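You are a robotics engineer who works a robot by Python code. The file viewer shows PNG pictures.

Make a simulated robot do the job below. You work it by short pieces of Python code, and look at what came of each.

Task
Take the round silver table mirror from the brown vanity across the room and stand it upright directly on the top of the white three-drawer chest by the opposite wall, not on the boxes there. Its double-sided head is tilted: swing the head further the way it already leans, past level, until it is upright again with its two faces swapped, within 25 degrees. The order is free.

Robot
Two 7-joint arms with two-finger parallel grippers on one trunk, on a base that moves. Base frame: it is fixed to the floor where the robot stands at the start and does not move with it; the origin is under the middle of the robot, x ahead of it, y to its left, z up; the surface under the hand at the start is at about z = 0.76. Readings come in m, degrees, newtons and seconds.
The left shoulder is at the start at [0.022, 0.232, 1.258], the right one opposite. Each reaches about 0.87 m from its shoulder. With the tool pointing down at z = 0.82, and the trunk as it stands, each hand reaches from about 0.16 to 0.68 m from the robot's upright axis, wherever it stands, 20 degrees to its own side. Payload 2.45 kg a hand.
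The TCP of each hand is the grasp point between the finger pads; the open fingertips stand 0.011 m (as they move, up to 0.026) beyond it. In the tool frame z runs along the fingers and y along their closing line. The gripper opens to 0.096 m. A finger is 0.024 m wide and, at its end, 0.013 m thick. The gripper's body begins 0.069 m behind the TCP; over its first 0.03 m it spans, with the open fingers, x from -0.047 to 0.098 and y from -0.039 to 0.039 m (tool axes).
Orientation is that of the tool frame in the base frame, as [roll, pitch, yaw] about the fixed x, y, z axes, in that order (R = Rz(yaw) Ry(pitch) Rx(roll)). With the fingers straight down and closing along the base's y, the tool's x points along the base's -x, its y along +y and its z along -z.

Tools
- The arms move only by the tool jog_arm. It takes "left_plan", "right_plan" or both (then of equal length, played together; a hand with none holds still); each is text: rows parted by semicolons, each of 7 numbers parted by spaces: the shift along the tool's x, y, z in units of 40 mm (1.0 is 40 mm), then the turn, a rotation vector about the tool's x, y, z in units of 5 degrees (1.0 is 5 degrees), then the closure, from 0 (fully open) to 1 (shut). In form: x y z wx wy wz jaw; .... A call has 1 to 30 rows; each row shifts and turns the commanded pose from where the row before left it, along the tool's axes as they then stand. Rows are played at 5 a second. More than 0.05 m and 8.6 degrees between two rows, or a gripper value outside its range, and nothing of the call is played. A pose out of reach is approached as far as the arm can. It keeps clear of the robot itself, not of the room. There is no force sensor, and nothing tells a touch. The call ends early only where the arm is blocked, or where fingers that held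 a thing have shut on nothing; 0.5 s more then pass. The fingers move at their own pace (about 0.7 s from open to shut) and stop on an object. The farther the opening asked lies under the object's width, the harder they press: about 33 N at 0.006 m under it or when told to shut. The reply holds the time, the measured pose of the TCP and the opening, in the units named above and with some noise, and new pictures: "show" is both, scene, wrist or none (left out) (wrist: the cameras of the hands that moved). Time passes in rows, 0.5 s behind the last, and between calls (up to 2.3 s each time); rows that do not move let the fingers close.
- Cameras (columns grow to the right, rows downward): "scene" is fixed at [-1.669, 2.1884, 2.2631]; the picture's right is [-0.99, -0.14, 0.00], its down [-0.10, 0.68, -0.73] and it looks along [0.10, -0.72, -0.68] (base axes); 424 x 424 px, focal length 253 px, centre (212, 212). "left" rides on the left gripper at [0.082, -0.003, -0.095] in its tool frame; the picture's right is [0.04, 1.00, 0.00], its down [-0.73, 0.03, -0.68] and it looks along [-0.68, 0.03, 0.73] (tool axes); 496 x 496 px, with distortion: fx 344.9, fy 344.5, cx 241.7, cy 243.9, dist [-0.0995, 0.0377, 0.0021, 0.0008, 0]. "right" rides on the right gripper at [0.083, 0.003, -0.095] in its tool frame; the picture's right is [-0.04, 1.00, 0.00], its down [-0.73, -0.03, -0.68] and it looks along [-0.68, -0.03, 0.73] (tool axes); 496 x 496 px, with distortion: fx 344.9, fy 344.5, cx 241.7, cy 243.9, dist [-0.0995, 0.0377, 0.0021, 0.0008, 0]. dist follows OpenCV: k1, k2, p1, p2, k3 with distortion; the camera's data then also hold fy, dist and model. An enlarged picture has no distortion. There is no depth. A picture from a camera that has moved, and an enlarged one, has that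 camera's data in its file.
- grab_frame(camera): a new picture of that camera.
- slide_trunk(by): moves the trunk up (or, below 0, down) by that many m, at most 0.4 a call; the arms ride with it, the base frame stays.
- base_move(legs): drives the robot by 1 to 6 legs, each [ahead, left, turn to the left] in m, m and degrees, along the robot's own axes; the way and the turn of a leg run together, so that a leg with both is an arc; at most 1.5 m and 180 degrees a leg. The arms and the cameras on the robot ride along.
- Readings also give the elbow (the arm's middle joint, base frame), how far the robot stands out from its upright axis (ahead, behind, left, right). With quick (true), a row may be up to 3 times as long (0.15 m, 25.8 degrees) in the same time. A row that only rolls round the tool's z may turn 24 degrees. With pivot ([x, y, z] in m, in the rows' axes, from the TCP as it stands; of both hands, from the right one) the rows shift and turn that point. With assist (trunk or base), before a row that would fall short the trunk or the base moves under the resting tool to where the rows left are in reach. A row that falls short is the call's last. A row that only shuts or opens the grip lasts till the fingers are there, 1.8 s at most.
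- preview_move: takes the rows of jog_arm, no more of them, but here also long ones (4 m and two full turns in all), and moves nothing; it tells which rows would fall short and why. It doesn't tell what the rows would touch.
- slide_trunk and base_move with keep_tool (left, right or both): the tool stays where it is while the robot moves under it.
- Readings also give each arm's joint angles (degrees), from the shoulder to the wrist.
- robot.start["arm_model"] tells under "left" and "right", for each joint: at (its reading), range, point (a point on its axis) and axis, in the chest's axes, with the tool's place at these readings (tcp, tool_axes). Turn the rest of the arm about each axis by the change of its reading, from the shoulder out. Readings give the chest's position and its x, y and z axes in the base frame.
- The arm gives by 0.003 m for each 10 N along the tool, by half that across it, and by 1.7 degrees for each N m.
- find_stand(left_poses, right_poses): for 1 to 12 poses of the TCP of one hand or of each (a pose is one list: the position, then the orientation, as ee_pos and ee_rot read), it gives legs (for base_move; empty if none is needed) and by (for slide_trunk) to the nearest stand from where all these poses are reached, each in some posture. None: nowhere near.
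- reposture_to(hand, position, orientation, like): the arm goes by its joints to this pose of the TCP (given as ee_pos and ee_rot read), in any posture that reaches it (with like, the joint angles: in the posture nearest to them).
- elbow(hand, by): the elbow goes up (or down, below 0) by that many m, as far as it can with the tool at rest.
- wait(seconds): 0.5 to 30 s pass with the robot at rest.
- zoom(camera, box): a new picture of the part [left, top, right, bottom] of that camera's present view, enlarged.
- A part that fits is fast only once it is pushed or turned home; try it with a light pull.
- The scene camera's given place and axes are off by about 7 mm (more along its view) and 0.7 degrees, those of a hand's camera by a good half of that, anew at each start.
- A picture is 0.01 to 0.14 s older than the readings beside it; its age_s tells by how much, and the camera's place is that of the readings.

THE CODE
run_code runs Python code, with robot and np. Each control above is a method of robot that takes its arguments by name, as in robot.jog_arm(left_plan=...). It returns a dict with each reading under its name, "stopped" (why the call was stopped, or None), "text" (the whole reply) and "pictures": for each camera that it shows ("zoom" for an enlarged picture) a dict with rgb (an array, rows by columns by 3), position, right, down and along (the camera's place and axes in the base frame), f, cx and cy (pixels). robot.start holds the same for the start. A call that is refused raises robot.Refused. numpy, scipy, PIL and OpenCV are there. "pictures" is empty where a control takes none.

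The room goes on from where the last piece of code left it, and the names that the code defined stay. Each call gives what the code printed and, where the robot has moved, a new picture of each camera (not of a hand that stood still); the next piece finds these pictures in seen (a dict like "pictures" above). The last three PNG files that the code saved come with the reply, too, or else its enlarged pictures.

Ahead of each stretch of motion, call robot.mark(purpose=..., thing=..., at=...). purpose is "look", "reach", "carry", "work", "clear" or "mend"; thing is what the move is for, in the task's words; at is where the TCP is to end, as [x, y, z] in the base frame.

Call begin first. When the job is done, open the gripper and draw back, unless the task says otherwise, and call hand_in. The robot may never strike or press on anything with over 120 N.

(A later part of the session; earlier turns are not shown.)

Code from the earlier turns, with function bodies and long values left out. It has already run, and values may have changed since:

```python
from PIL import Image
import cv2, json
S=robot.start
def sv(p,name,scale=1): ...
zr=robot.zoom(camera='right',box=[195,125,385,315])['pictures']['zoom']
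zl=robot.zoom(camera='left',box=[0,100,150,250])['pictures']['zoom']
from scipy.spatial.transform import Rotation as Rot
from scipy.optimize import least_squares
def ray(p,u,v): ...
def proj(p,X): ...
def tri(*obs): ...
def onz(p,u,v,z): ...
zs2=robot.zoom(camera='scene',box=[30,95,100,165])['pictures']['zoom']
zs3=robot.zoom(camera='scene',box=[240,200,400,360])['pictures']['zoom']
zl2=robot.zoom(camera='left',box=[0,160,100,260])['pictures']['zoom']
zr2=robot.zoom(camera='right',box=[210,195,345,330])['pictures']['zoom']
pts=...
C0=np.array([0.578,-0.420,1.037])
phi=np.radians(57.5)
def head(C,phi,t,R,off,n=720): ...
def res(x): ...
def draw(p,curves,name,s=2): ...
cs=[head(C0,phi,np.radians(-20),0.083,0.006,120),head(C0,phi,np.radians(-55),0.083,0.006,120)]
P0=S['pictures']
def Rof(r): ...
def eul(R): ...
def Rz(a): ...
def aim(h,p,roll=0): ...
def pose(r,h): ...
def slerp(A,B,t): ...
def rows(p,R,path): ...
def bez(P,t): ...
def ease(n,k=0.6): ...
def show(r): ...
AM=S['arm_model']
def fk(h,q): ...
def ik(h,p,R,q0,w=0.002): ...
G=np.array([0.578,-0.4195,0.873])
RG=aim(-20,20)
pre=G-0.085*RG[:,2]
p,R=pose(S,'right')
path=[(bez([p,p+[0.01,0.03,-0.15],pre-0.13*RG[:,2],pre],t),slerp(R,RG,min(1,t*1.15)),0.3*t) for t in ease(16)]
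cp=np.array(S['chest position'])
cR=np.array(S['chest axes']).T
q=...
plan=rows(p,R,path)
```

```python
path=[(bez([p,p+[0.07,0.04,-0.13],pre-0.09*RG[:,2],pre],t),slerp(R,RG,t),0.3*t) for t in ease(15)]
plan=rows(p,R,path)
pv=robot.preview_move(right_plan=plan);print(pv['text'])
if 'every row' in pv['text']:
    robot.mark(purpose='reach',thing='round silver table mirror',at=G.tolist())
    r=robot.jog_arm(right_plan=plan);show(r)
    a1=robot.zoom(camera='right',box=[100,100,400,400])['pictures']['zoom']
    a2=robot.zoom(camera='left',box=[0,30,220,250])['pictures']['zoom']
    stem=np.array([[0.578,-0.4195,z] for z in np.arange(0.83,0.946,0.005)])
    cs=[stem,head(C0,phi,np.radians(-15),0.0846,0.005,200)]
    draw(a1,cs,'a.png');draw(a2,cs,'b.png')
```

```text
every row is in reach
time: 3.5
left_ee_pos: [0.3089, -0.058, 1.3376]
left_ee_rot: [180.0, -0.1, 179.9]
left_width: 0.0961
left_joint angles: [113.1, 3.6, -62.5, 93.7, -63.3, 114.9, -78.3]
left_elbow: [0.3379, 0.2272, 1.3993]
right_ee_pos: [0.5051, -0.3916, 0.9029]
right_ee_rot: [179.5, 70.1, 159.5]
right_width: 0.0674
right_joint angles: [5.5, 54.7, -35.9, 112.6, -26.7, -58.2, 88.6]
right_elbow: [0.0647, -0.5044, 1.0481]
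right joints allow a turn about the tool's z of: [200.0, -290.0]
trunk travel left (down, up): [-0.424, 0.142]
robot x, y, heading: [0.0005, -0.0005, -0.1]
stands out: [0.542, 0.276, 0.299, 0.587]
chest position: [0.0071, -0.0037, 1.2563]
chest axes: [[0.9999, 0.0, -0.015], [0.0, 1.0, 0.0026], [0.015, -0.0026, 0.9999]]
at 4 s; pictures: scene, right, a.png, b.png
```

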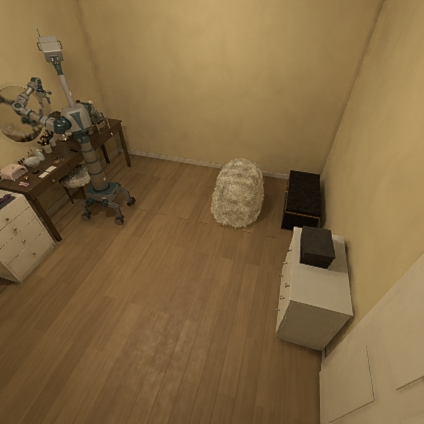

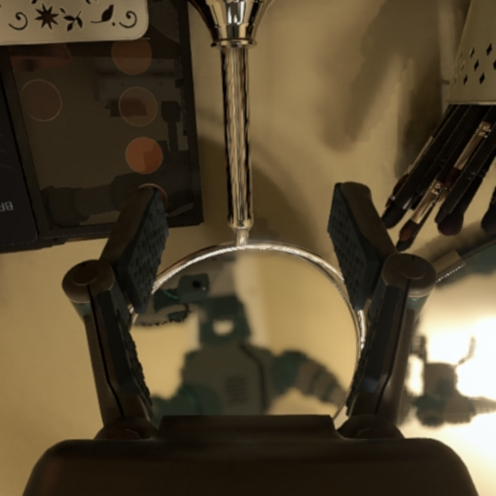

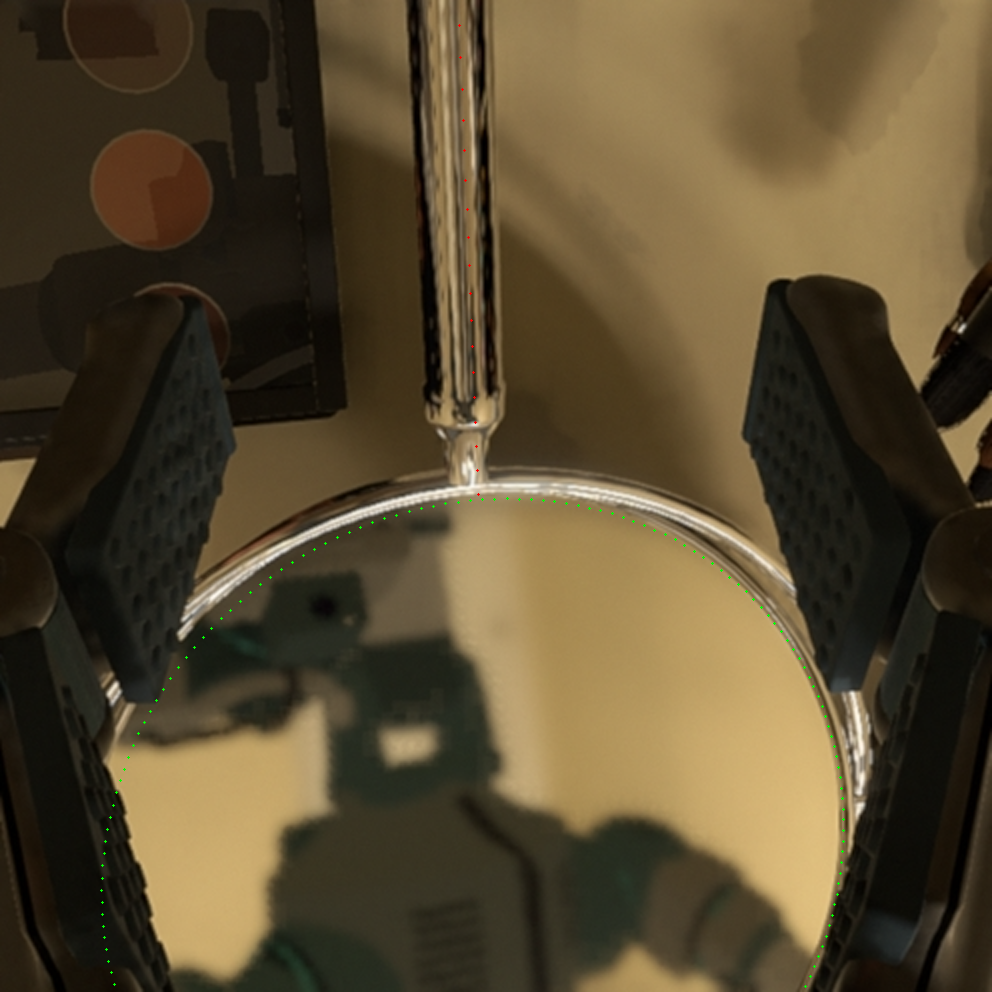

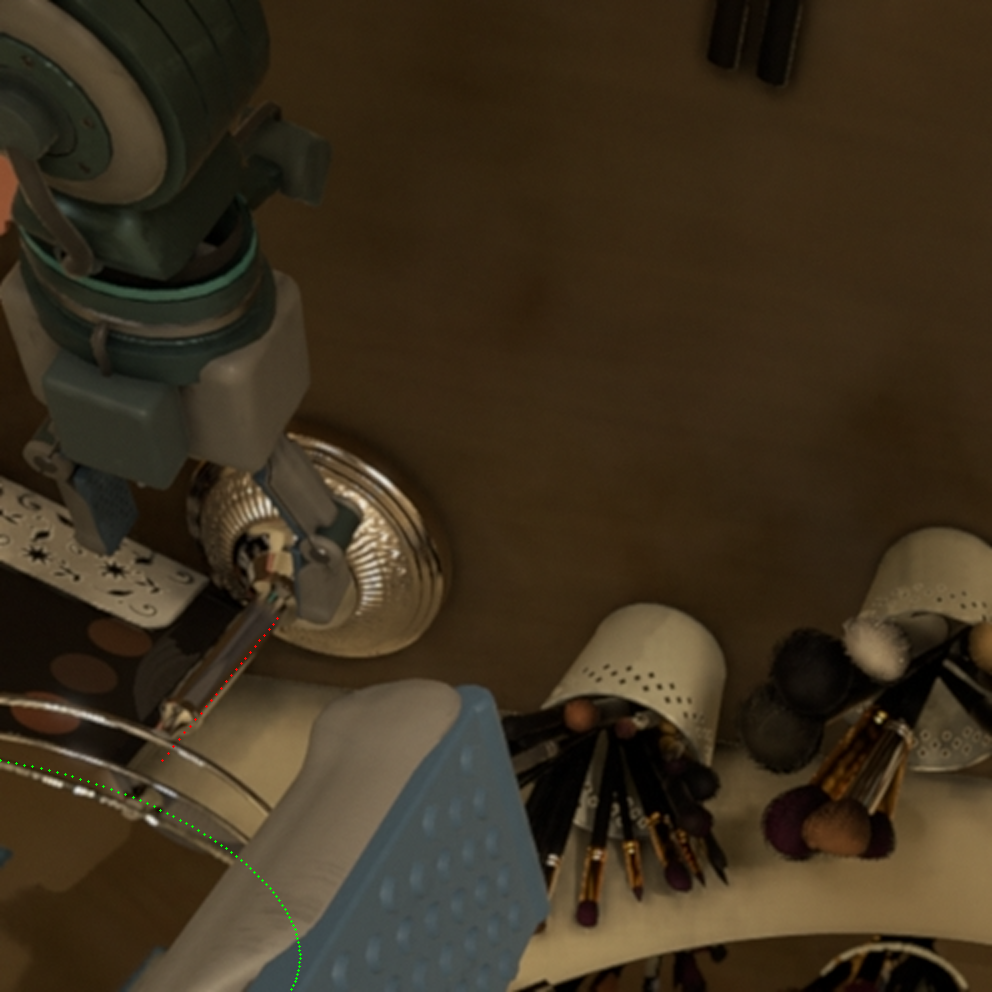

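```python
print(tri((zr,430/2,464/2),(a1,465/2,410/2)))
print(tri((zr,411/2,298/2),(seen['right'],233,44)))
print(tri((zr,148/2,272/2),(seen['right'],47,18)))
print(tri((zr,176/2,467/2),(a1,151/2,190/2)))
print(tri((zl,70/2,575/2),(a1,151/2,190/2)))
p,R=pose(r,'right')
print(proj(a1,[p+R@[0.012,s*0.0337,0.02] for s in (-1,1)])*2)
for X in [(0.578,-0.4195,0.873)]:
    print(R.T@(X-p))
o,d=ray(a1,453/2,100/2);X=o+d*(0.578-o[0])/d[0];print(X,R.T@(X-p))
```

```text
(array([ 0.5767, -0.4203,  0.9274]), [0.0006, 0.0006])
(array([ 0.5766, -0.4198,  0.8304]), [0.0011, 0.0011])
(array([ 0.5649, -0.5185,  0.8115]), [0.0099, 0.0099])
(array([ 0.6021, -0.5031,  0.8916]), [0.0005, 0.0005])
(array([ 0.5936, -0.4969,  0.89  ]), [0.0004, 0.0004])
[[192.7487 260.9567]
 [747.0144 241.3979]]
[ 0.0015 -0.0013  0.0836]
[ 0.578  -0.4212  0.8717] [ 0.0025 -0.0029  0.0845]
at 4 s; pictures: none, as the robot has not moved
```

```python
G=np.array([0.5765,-0.4203,0.874])
CMD={'right':(pre.copy(),RG.copy()),'left':pose(S,'left')}
p,R=pose(r,'right')
path=[(p+(G-p)*t,slerp(R,RG,t),0.3+0.25*t) for t in ease(5)]+[(G,RG,1.0)]
r=robot.jog_arm(right_plan=rows(p,R,path));show(r)
a2=robot.zoom(camera='left',box=[0,70,170,240])['pictures']['zoom'];sv(a2,'a.png',2)
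rG=r
```

```text
time: 6.4
left_ee_pos: [0.3096, -0.0582, 1.3392]
left_ee_rot: [180.0, -0.1, 179.9]
left_width: 0.0961
left_joint angles: [113.1, 3.6, -62.5, 93.9, -63.2, 114.9, -78.1]
left_elbow: [0.3362, 0.2263, 1.4034]
right_ee_pos: [0.5734, -0.4206, 0.8743]
right_ee_rot: [-179.8, 70.2, 160.0]
right_width: 0.0137
right_joint angles: [15.2, 48.2, -37.6, 94.7, -25.7, -47.4, 86.6]
right_elbow: [0.1093, -0.476, 1.0301]
right joints allow a turn about the tool's z of: [220.0, -310.0]
trunk travel left (down, up): [-0.424, 0.142]
robot x, y, heading: [0.0005, -0.0005, -0.1]
stands out: [0.607, 0.276, 0.298, 0.561]
chest position: [0.0073, -0.0052, 1.257]
chest axes: [[0.9999, 0.0, -0.0159], [0.0, 1.0, 0.0033], [0.0159, -0.0033, 0.9999]]
at 6 s; pictures: scene, right, a.png
```

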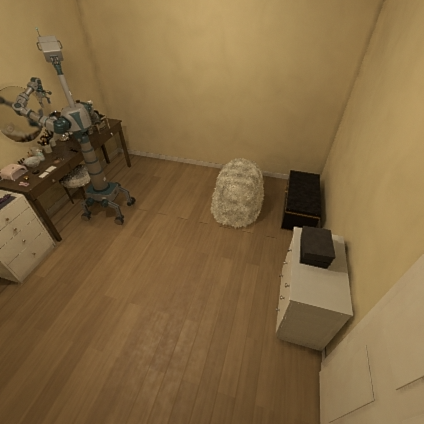

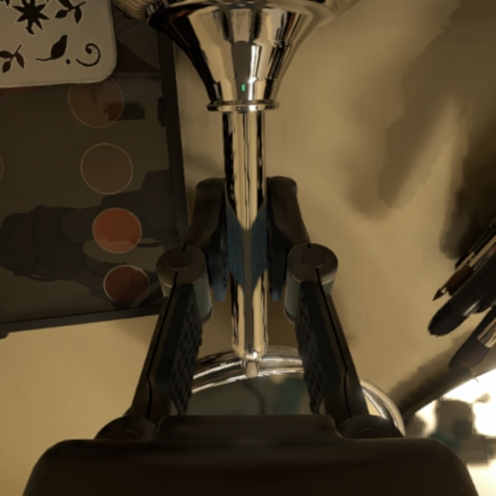

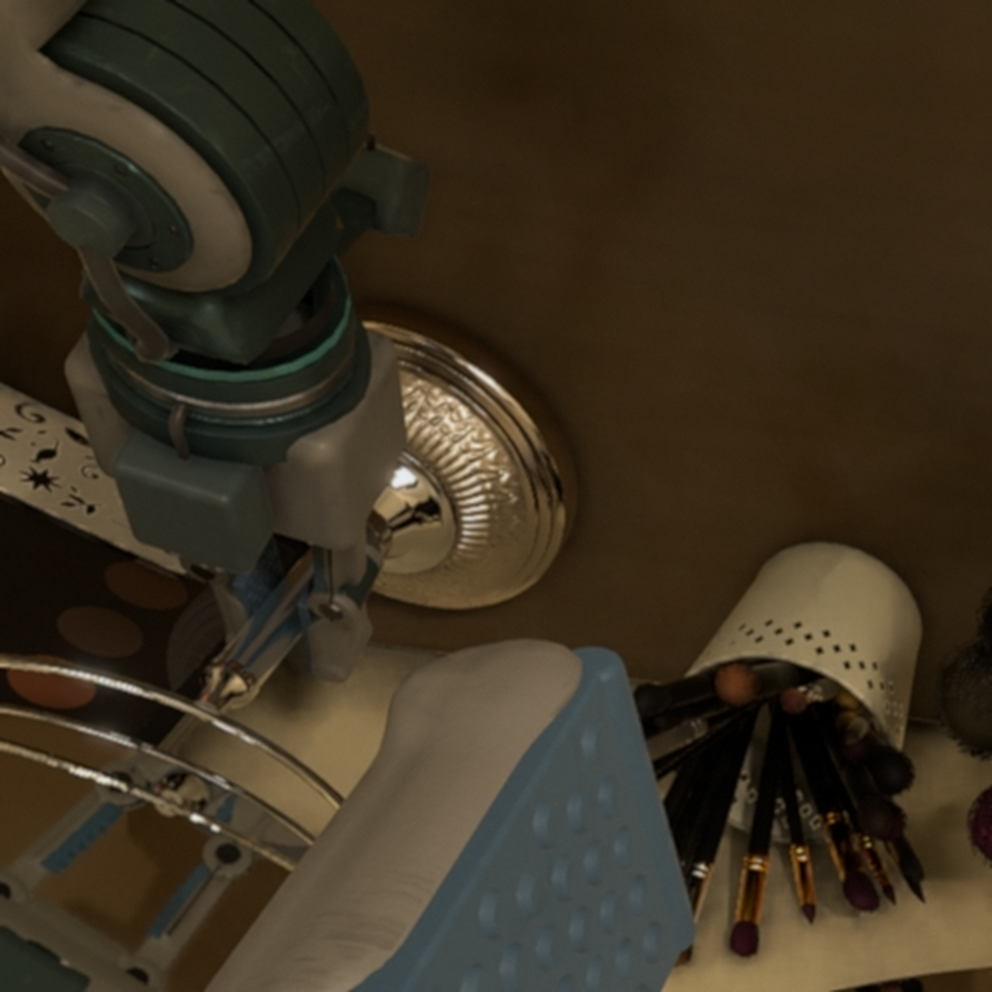

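```python
print('brush',tri((P0['right'],461,187),(P0['left'],193,168)))
picG=seen['right']
p,R=pose(r,'right')
carry=np.array([0.41,-0.24,0.94]);RC=aim(20,20)
path=[(bez([p,p+[-0.02,0.015,0.06],[0.45,-0.35,0.945],carry],t),slerp(R,RC,t**2),1) for t in ease(11,0.8)]
plan=rows(p,R,path)
pv=robot.preview_move(right_plan=plan);print(pv['text'])
if 'every row' in pv['text']:
    robot.mark(purpose='carry',thing='round silver table mirror',at=[-2.25,1.17,0.785])
    r=robot.jog_arm(right_plan=plan);show(r)
    a2=robot.grab_frame(camera='left')['pictures']['left'];sv(a2,'a.png',2)
    a3=robot.zoom(camera='scene',box=[10,80,160,230])['pictures']['zoom'];sv(a3,'b.png',2)
```

```text
brush (array([ 0.534 , -0.1309,  0.9199]), [0.0052, 0.0052])
every row is in reach
time: 9.2
left_ee_pos: [0.3093, -0.0579, 1.3393]
left_ee_rot: [180.0, -0.1, 179.9]
left_width: 0.0961
left_joint angles: [113.1, 3.6, -62.5, 93.7, -63.3, 114.9, -78.3]
left_elbow: [0.3362, 0.2263, 1.4034]
right_ee_pos: [0.4095, -0.24, 0.9428]
right_ee_rot: [179.9, 69.8, -159.9]
right_width: 0.0137
right_joint angles: [-1.6, 68.6, -42.0, 132.7, -31.1, -35.4, 84.8]
right_elbow: [0.0378, -0.5468, 1.1096]
right joints allow a turn about the tool's z of: [230.0, -280.0]
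trunk travel left (down, up): [-0.424, 0.142]
robot x, y, heading: [0.0005, -0.0005, -0.1]
stands out: [0.443, 0.276, 0.299, 0.625]
chest position: [0.0072, -0.0038, 1.2559]
chest axes: [[0.9999, 0.0, -0.0153], [0.0, 1.0, 0.0031], [0.0153, -0.0031, 0.9999]]
at 9 s; pictures: scene, right, a.png, b.png
```

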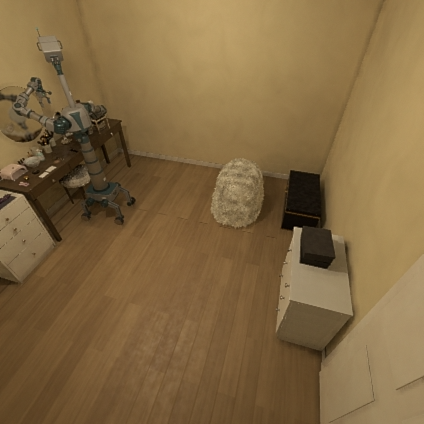

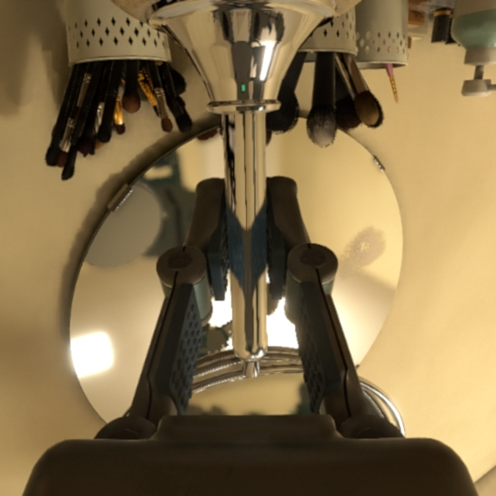

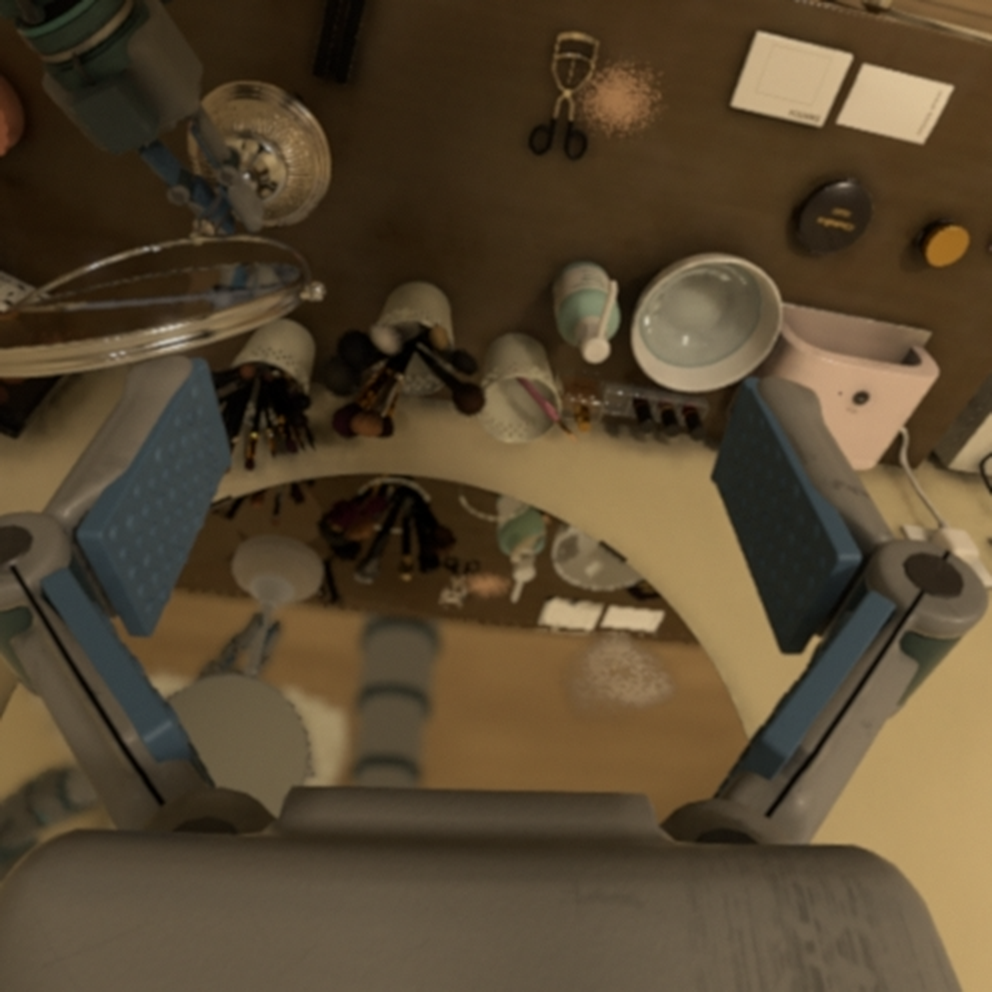

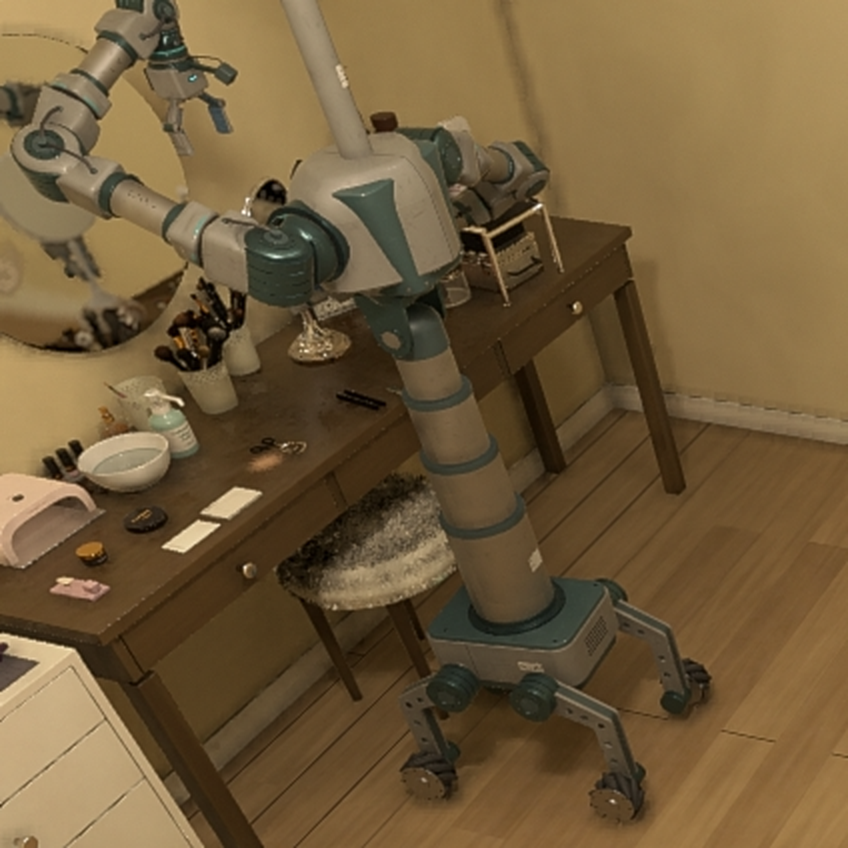

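```python
pG,RGm=pose(rG,'right')
C0=np.array([0.5767,-0.4205,1.038])
def mirror_pts(t,n=150):
    s=np.linspace(0,2*np.pi,n)
    foot=np.stack([C0[0]+0.06*np.cos(s),C0[1]+0.06*np.sin(s),0*s+0.77],1)
    stem=np.array([[C0[0],C0[1],z] for z in np.arange(0.83,0.946,0.005)])
    yoke=head(C0,phi,0,0.093,0,n)[n//2:]
    return [stem,head(C0,phi,np.radians(t),0.0846,0.005,n),yoke,foot]
def moved(cs,r):
    p,R=pose(r,'right');return [(R@RGm.T@(c-pG).T).T+p for c in cs]
a4=robot.zoom(camera='left',box=[0,20,180,200])['pictures']['zoom']
draw(a4,moved(mirror_pts(-15),r),'a.png')
Image.fromarray(np.hstack([picG['rgb'][250:450,150:420],seen['right']['rgb'][250:450,150:420]])).resize((1620,600),Image.LANCZOS).save('b.png')
rC=r
def leg(a,b):
    th=np.radians(b[2]-a[2]);d=(Rz(-a[2])@[b[0]-a[0],b[1]-a[1],0])[:2]
    if abs(th)<1e-6:return [*d,0.]
    V=np.array([[np.sin(th),np.cos(th)-1],[1-np.cos(th),np.sin(th)]])/th
    return [*np.linalg.solve(V,d),b[2]-a[2]]
def arc(a,l,n=6):
    out=[]
    for t in np.linspace(0,1,n+1)[1:]:
        th=np.radians(l[2])*t+1e-9;V=np.array([[np.sin(th),np.cos(th)-1],[1-np.cos(th),np.sin(th)]])/th
        d=Rz(a[2])[:2,:2]@V@np.array(l[:2])*t;out.append([a[0]+d[0],a[1]+d[1],a[2]+l[2]*t])
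    return np.array(out)
W=[(0,0,-0.1),(-0.3,0.06,0),(-0.85,0.62,130),(-1.66,1.04,172.4)]
legs=[leg(a,b) for a,b in zip(W[:-1],W[1:])];print(np.array(legs))
for a,l in zip(W,legs):print(arc(a,l))
print('pouf',onz(P0['scene'],238,229,0),onz(P0['scene'],213,212,0.1))
```

```text
[[ -0.3001   0.0597   0.1   ]
 [  0.3443   0.9202 130.    ]
 [  0.9333   0.0227  42.4   ]]
[[-0.05    0.01   -0.0833]
 [-0.1     0.0201 -0.0667]
 [-0.15    0.0301 -0.05  ]
 [-0.2     0.0401 -0.0333]
 [-0.25    0.05   -0.0167]
 [-0.3     0.06    0.    ]]
[[ -0.2726   0.2205  21.6667]
 [ -0.3064   0.3797  43.3333]
 [ -0.3966   0.5152  65.    ]
 [ -0.5305   0.6078  86.6667]
 [ -0.6891   0.6445 108.3333]
 [ -0.85     0.62   130.    ]]
[[ -0.9598   0.7301 137.0667]
 [ -1.0823   0.8258 144.1333]
 [ -1.2157   0.9058 151.2   ]
 [ -1.3579   0.9687 158.2667]
 [ -1.5067   1.0137 165.3333]
 [ -1.66     1.04   172.4   ]]
pouf [-1.6804  0.0572  0.    ] [-1.3508 -0.0934  0.1   ]
at 9 s; pictures: a.png, b.png
```

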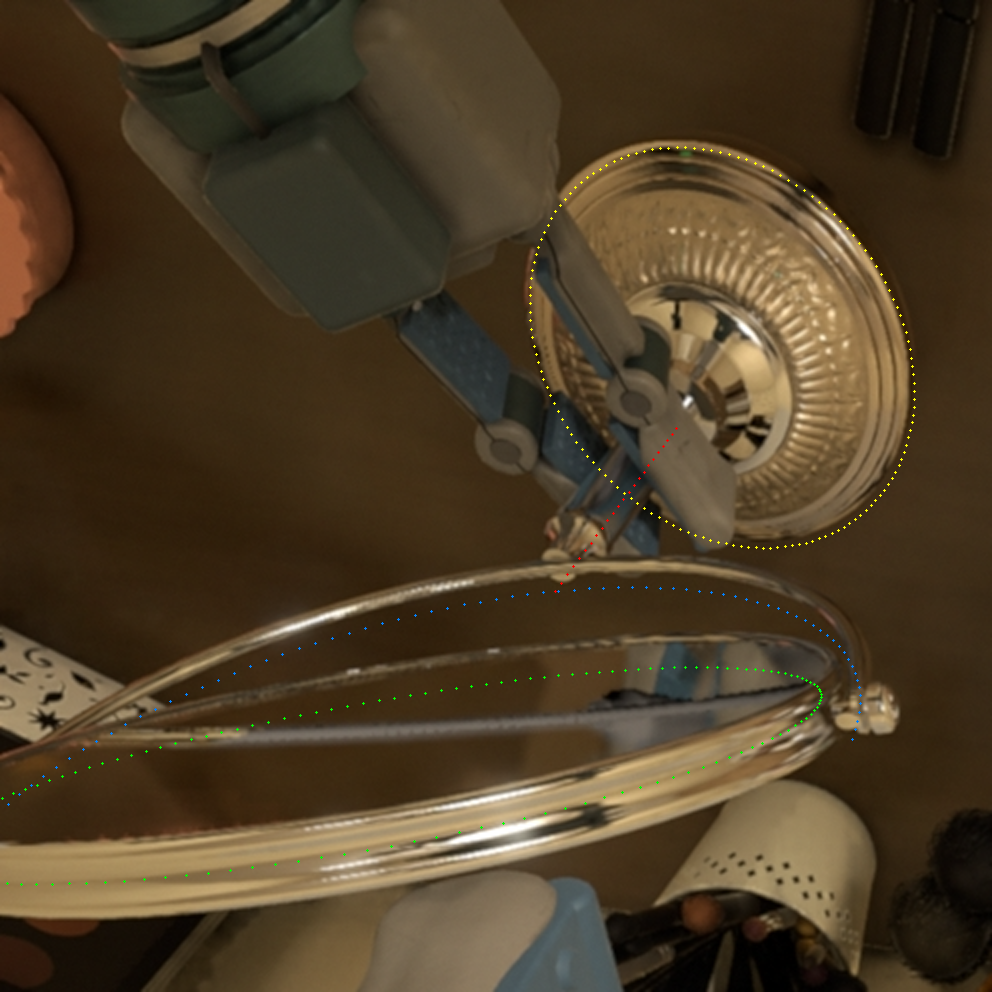

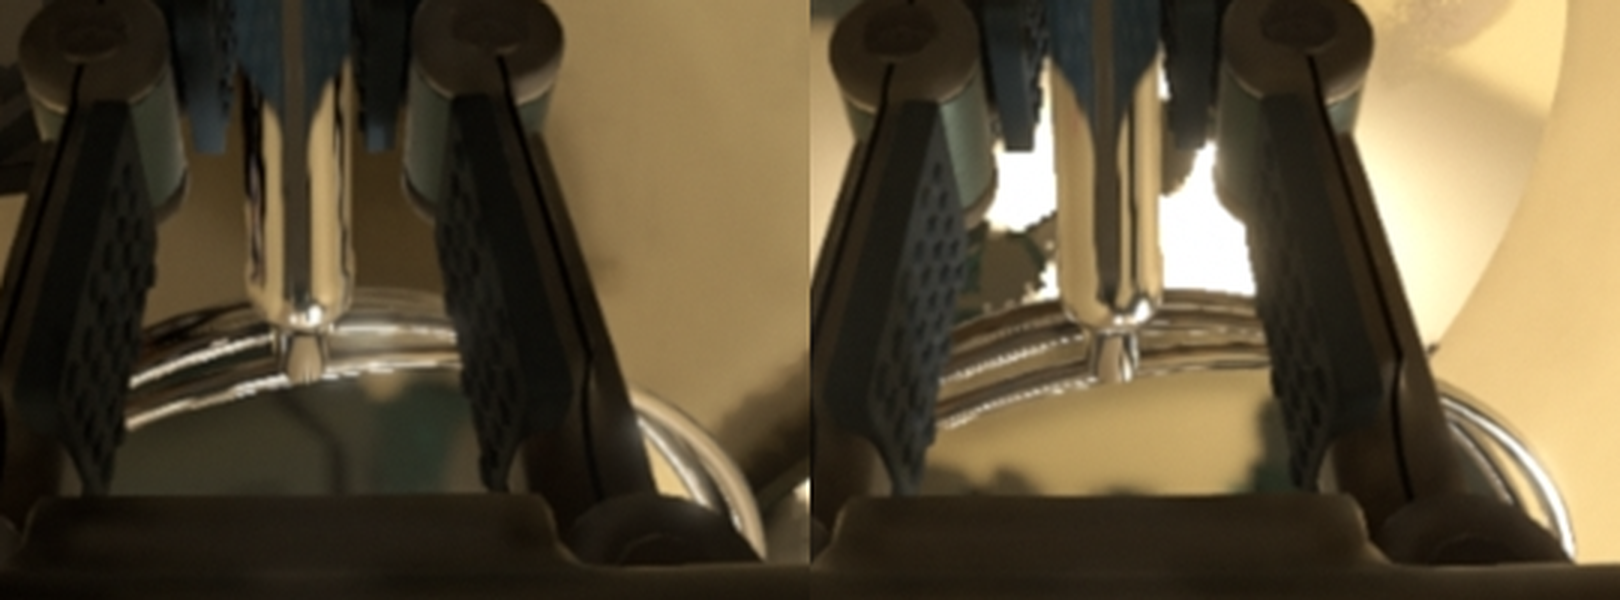

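```python
W=[(0,0,-0.1),(-0.35,0.06,0),(-0.9,0.62,130),(-1.66,1.04,172.4)]
legs=[[float(x) for x in leg(a,b)] for a,b in zip(W[:-1],W[1:])]
r=robot.base_move(legs=legs);show(r)
b1=robot.grab_frame(camera='left')['pictures']['left'];sv(b1,'a.png',2)
b2=robot.zoom(camera='scene',box=[200,170,400,370])['pictures']['zoom'];sv(b2,'b.png',2)
```

```text
time: 21.3
left_ee_pos: [-1.9346, 1.1592, 1.3395]
left_ee_rot: [180.0, -0.1, -8.3]
left_width: 0.0961
left_joint angles: [113.2, 3.6, -62.5, 93.8, -63.2, 114.9, -78.2]
left_elbow: [-2.004, 0.882, 1.4017]
right_ee_pos: [-2.0076, 1.353, 0.9429]
right_ee_rot: [180.0, 70.0, 11.8]
right_width: 0.0137
right_joint angles: [-1.7, 68.7, -41.9, 132.8, -31.2, -35.5, 84.8]
right_elbow: [-1.5963, 1.6037, 1.1116]
trunk travel left (down, up): [-0.424, 0.142]
robot x, y, heading: [-1.6406, 1.0577, 171.8]
stands out: [0.442, 0.308, 0.299, 0.625]
chest position: [-1.644, 1.062, 1.2565]
chest axes: [[-0.9894, 0.1444, -0.0148], [-0.1444, -0.9895, 0.0031], [-0.0141, 0.0052, 0.9999]]
cut short: leg 2, 3
at 21 s; pictures: scene, right, left, a.png, b.png
```

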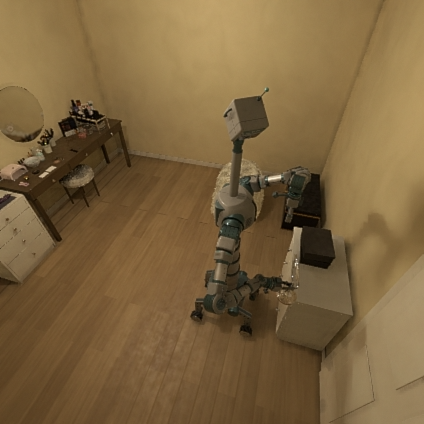

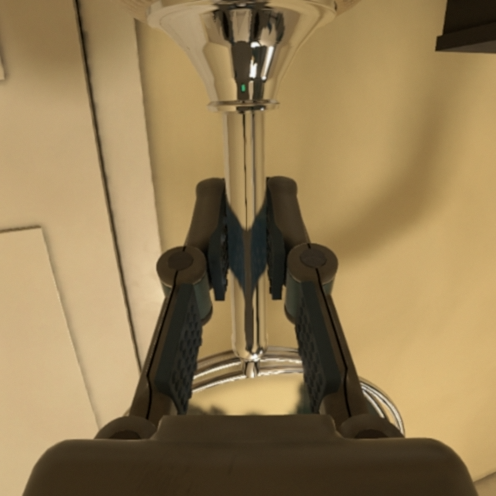

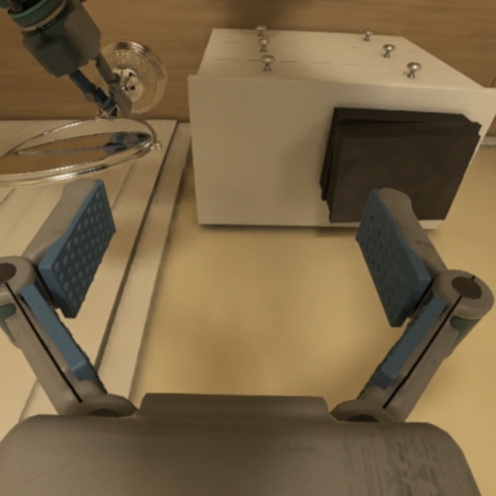

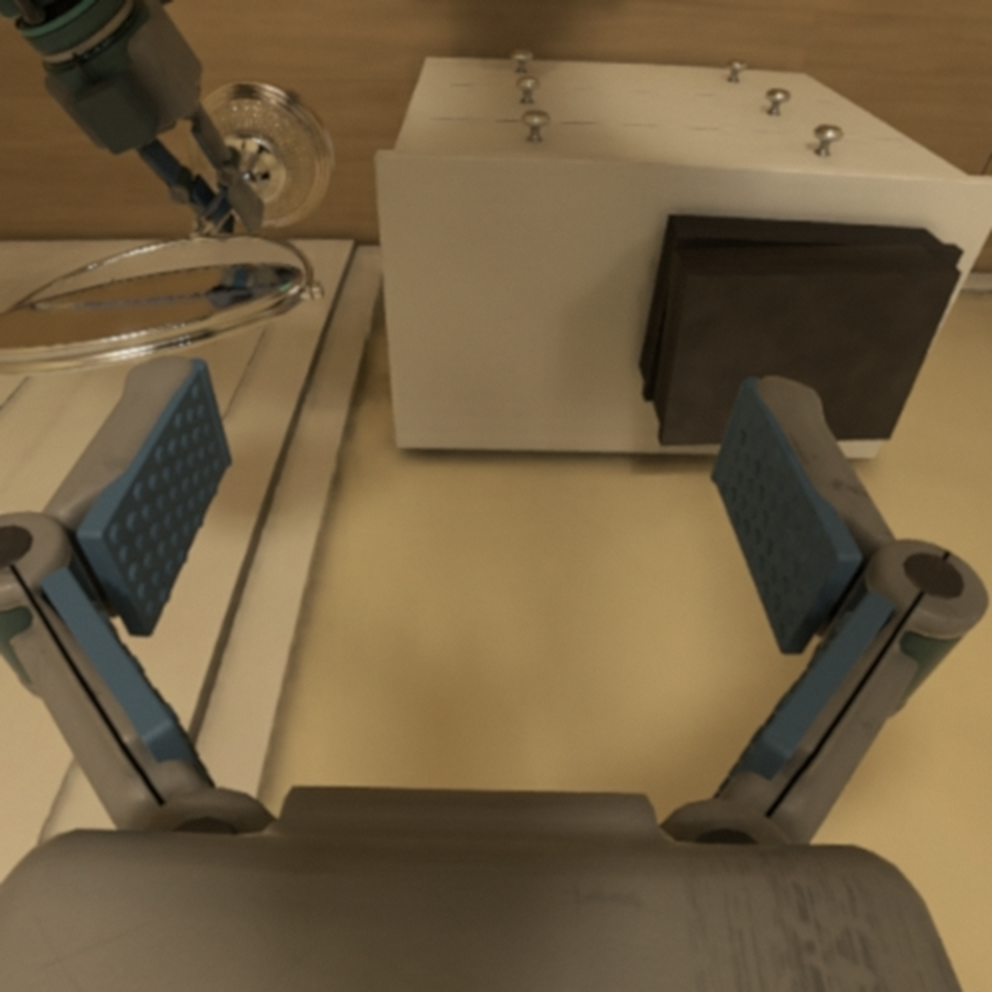

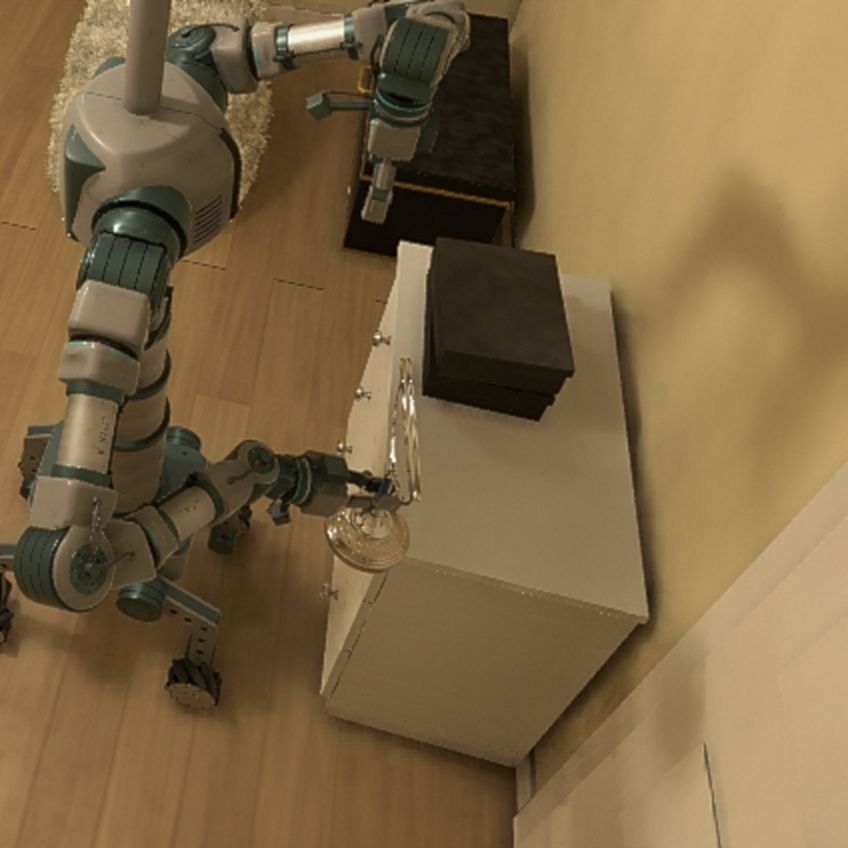

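```python
print(r['stopped'],[k for k in r])
rB=r;picB=seen['right']
c1=robot.zoom(camera='left',box=[165,10,395,240])['pictures']['zoom'];sv(c1,'a.png',2)
c2=robot.zoom(camera='scene',box=[268,255,368,355])['pictures']['zoom'];sv(c2,'b.png',2)
c3=robot.zoom(camera='scene',box=[275,215,355,295])['pictures']['zoom'];sv(c3,'c.png',2)
for n,l,s in [('fs',(376,152),(262,529)),('bs',(397,447),(598,612)),('bb',(876,458),(549,194)),('floor',(426,58),(194,731)),('box',(669,214),(316,334)),('boxtop',(661,444),(506,304))]:
    print(n,tri((b1,l[0]/2,l[1]/2),(zs3,s[0]/2,s[1]/2)))
```

```text
None ['stopped', 'text', 'time', 'left_ee_pos', 'left_ee_rot', 'left_width', 'left_joint angles', 'left_elbow', 'right_ee_pos', 'right_ee_rot', 'right_width', 'right_joint angles', 'right_elbow', 'trunk travel left (down, up)', 'robot x, y, heading', 'stands out', 'chest position', 'chest axes', 'cut short', 'pictures']
fs (array([-2.0623,  1.2866,  0.6681]), [0.002, 0.002])
bs (array([-2.4585,  1.3385,  0.6719]), [0.0016, 0.0016])
bb (array([-2.5665,  0.6279,  0.6538]), [0.004, 0.004])
floor (array([-2.0895,  1.2797,  0.002 ]), [0.0048, 0.0048])
box (array([-2.1622,  0.972 ,  0.6681]), [0.0016, 0.0016])
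boxtop (array([-2.3727,  0.9983,  0.816 ]), [0.0007, 0.0007])
at 21 s; pictures: a.png, b.png, c.png
```

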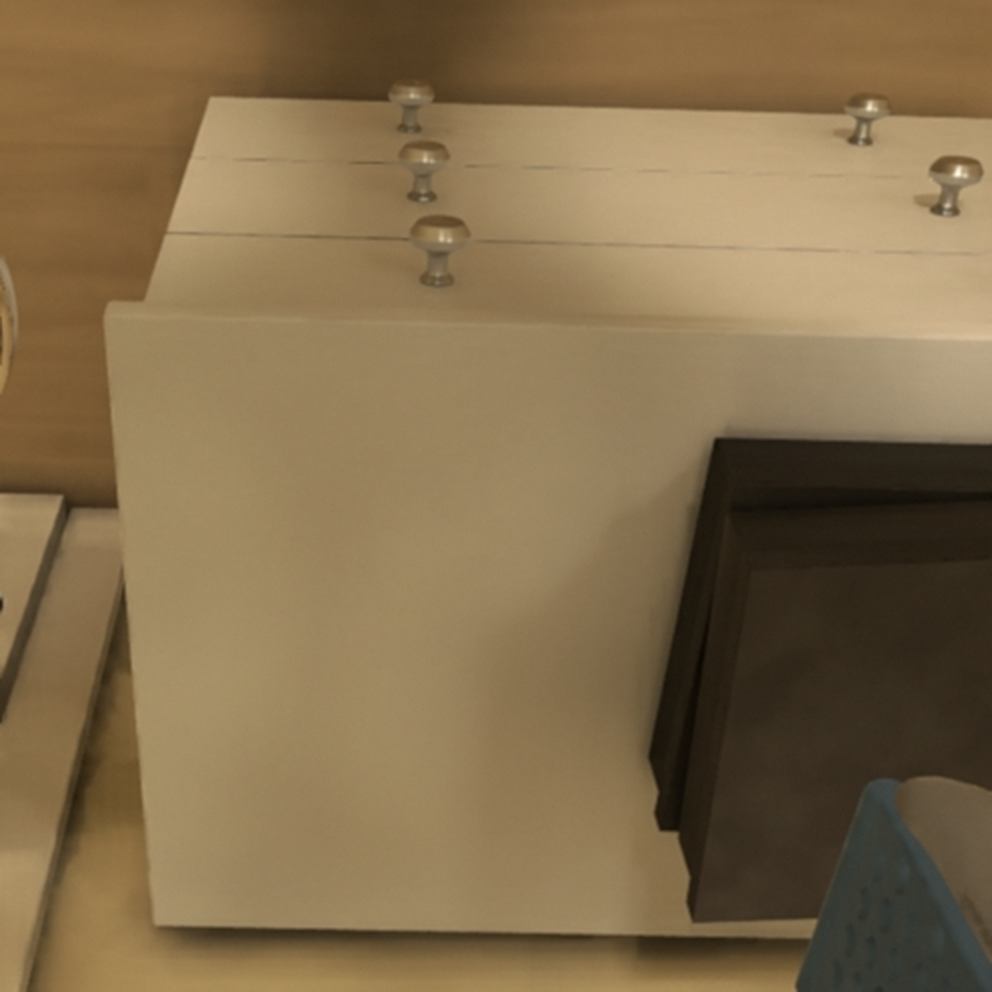

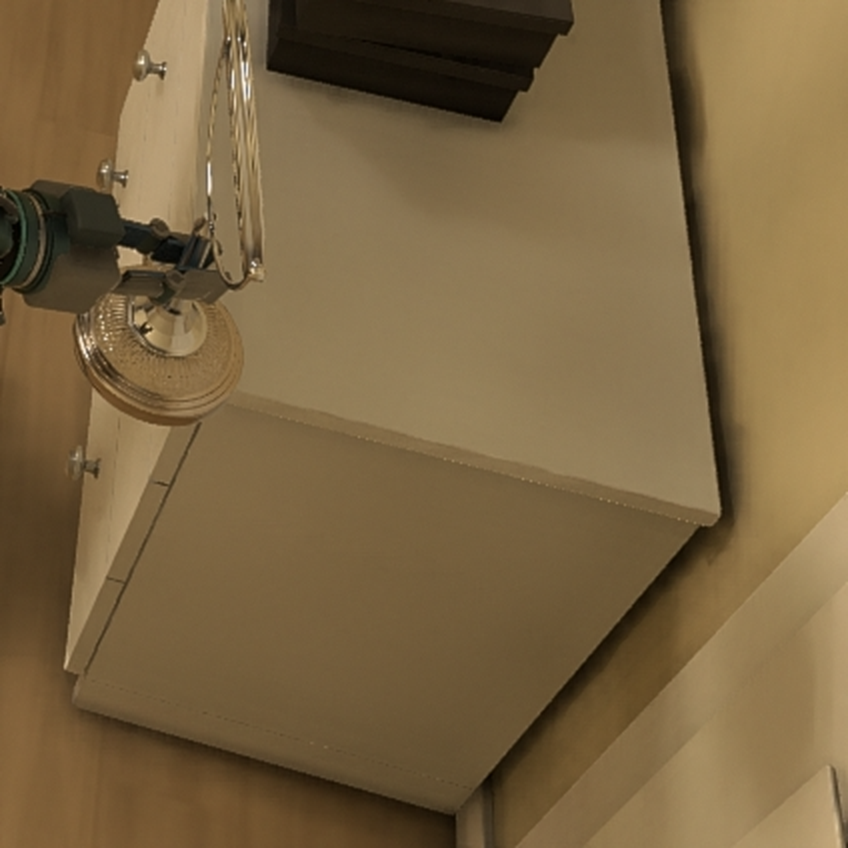

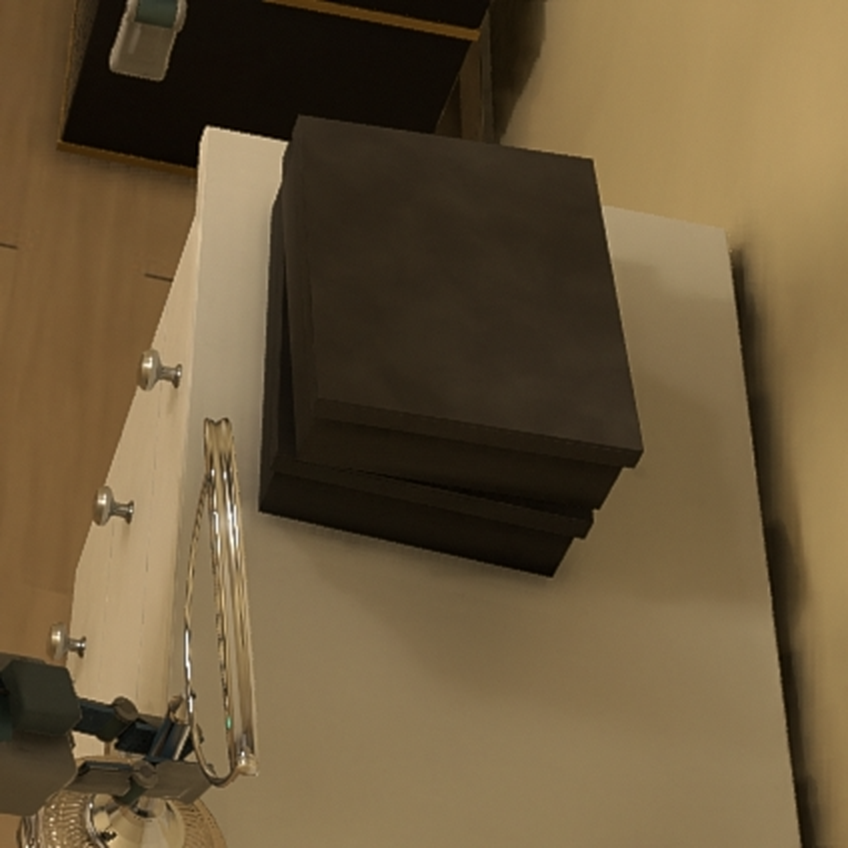

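```python
d1=robot.zoom(camera='scene',box=[20,120,92,192])['pictures']['zoom'];sv(d1,'a.png',2)
d2=robot.zoom(camera='scene',box=[45,85,125,165])['pictures']['zoom'];sv(d2,'b.png',2)
sv(P0['left'],'c.png',2)
```

```text
at 21 s; pictures: a.png, b.png, c.png
```

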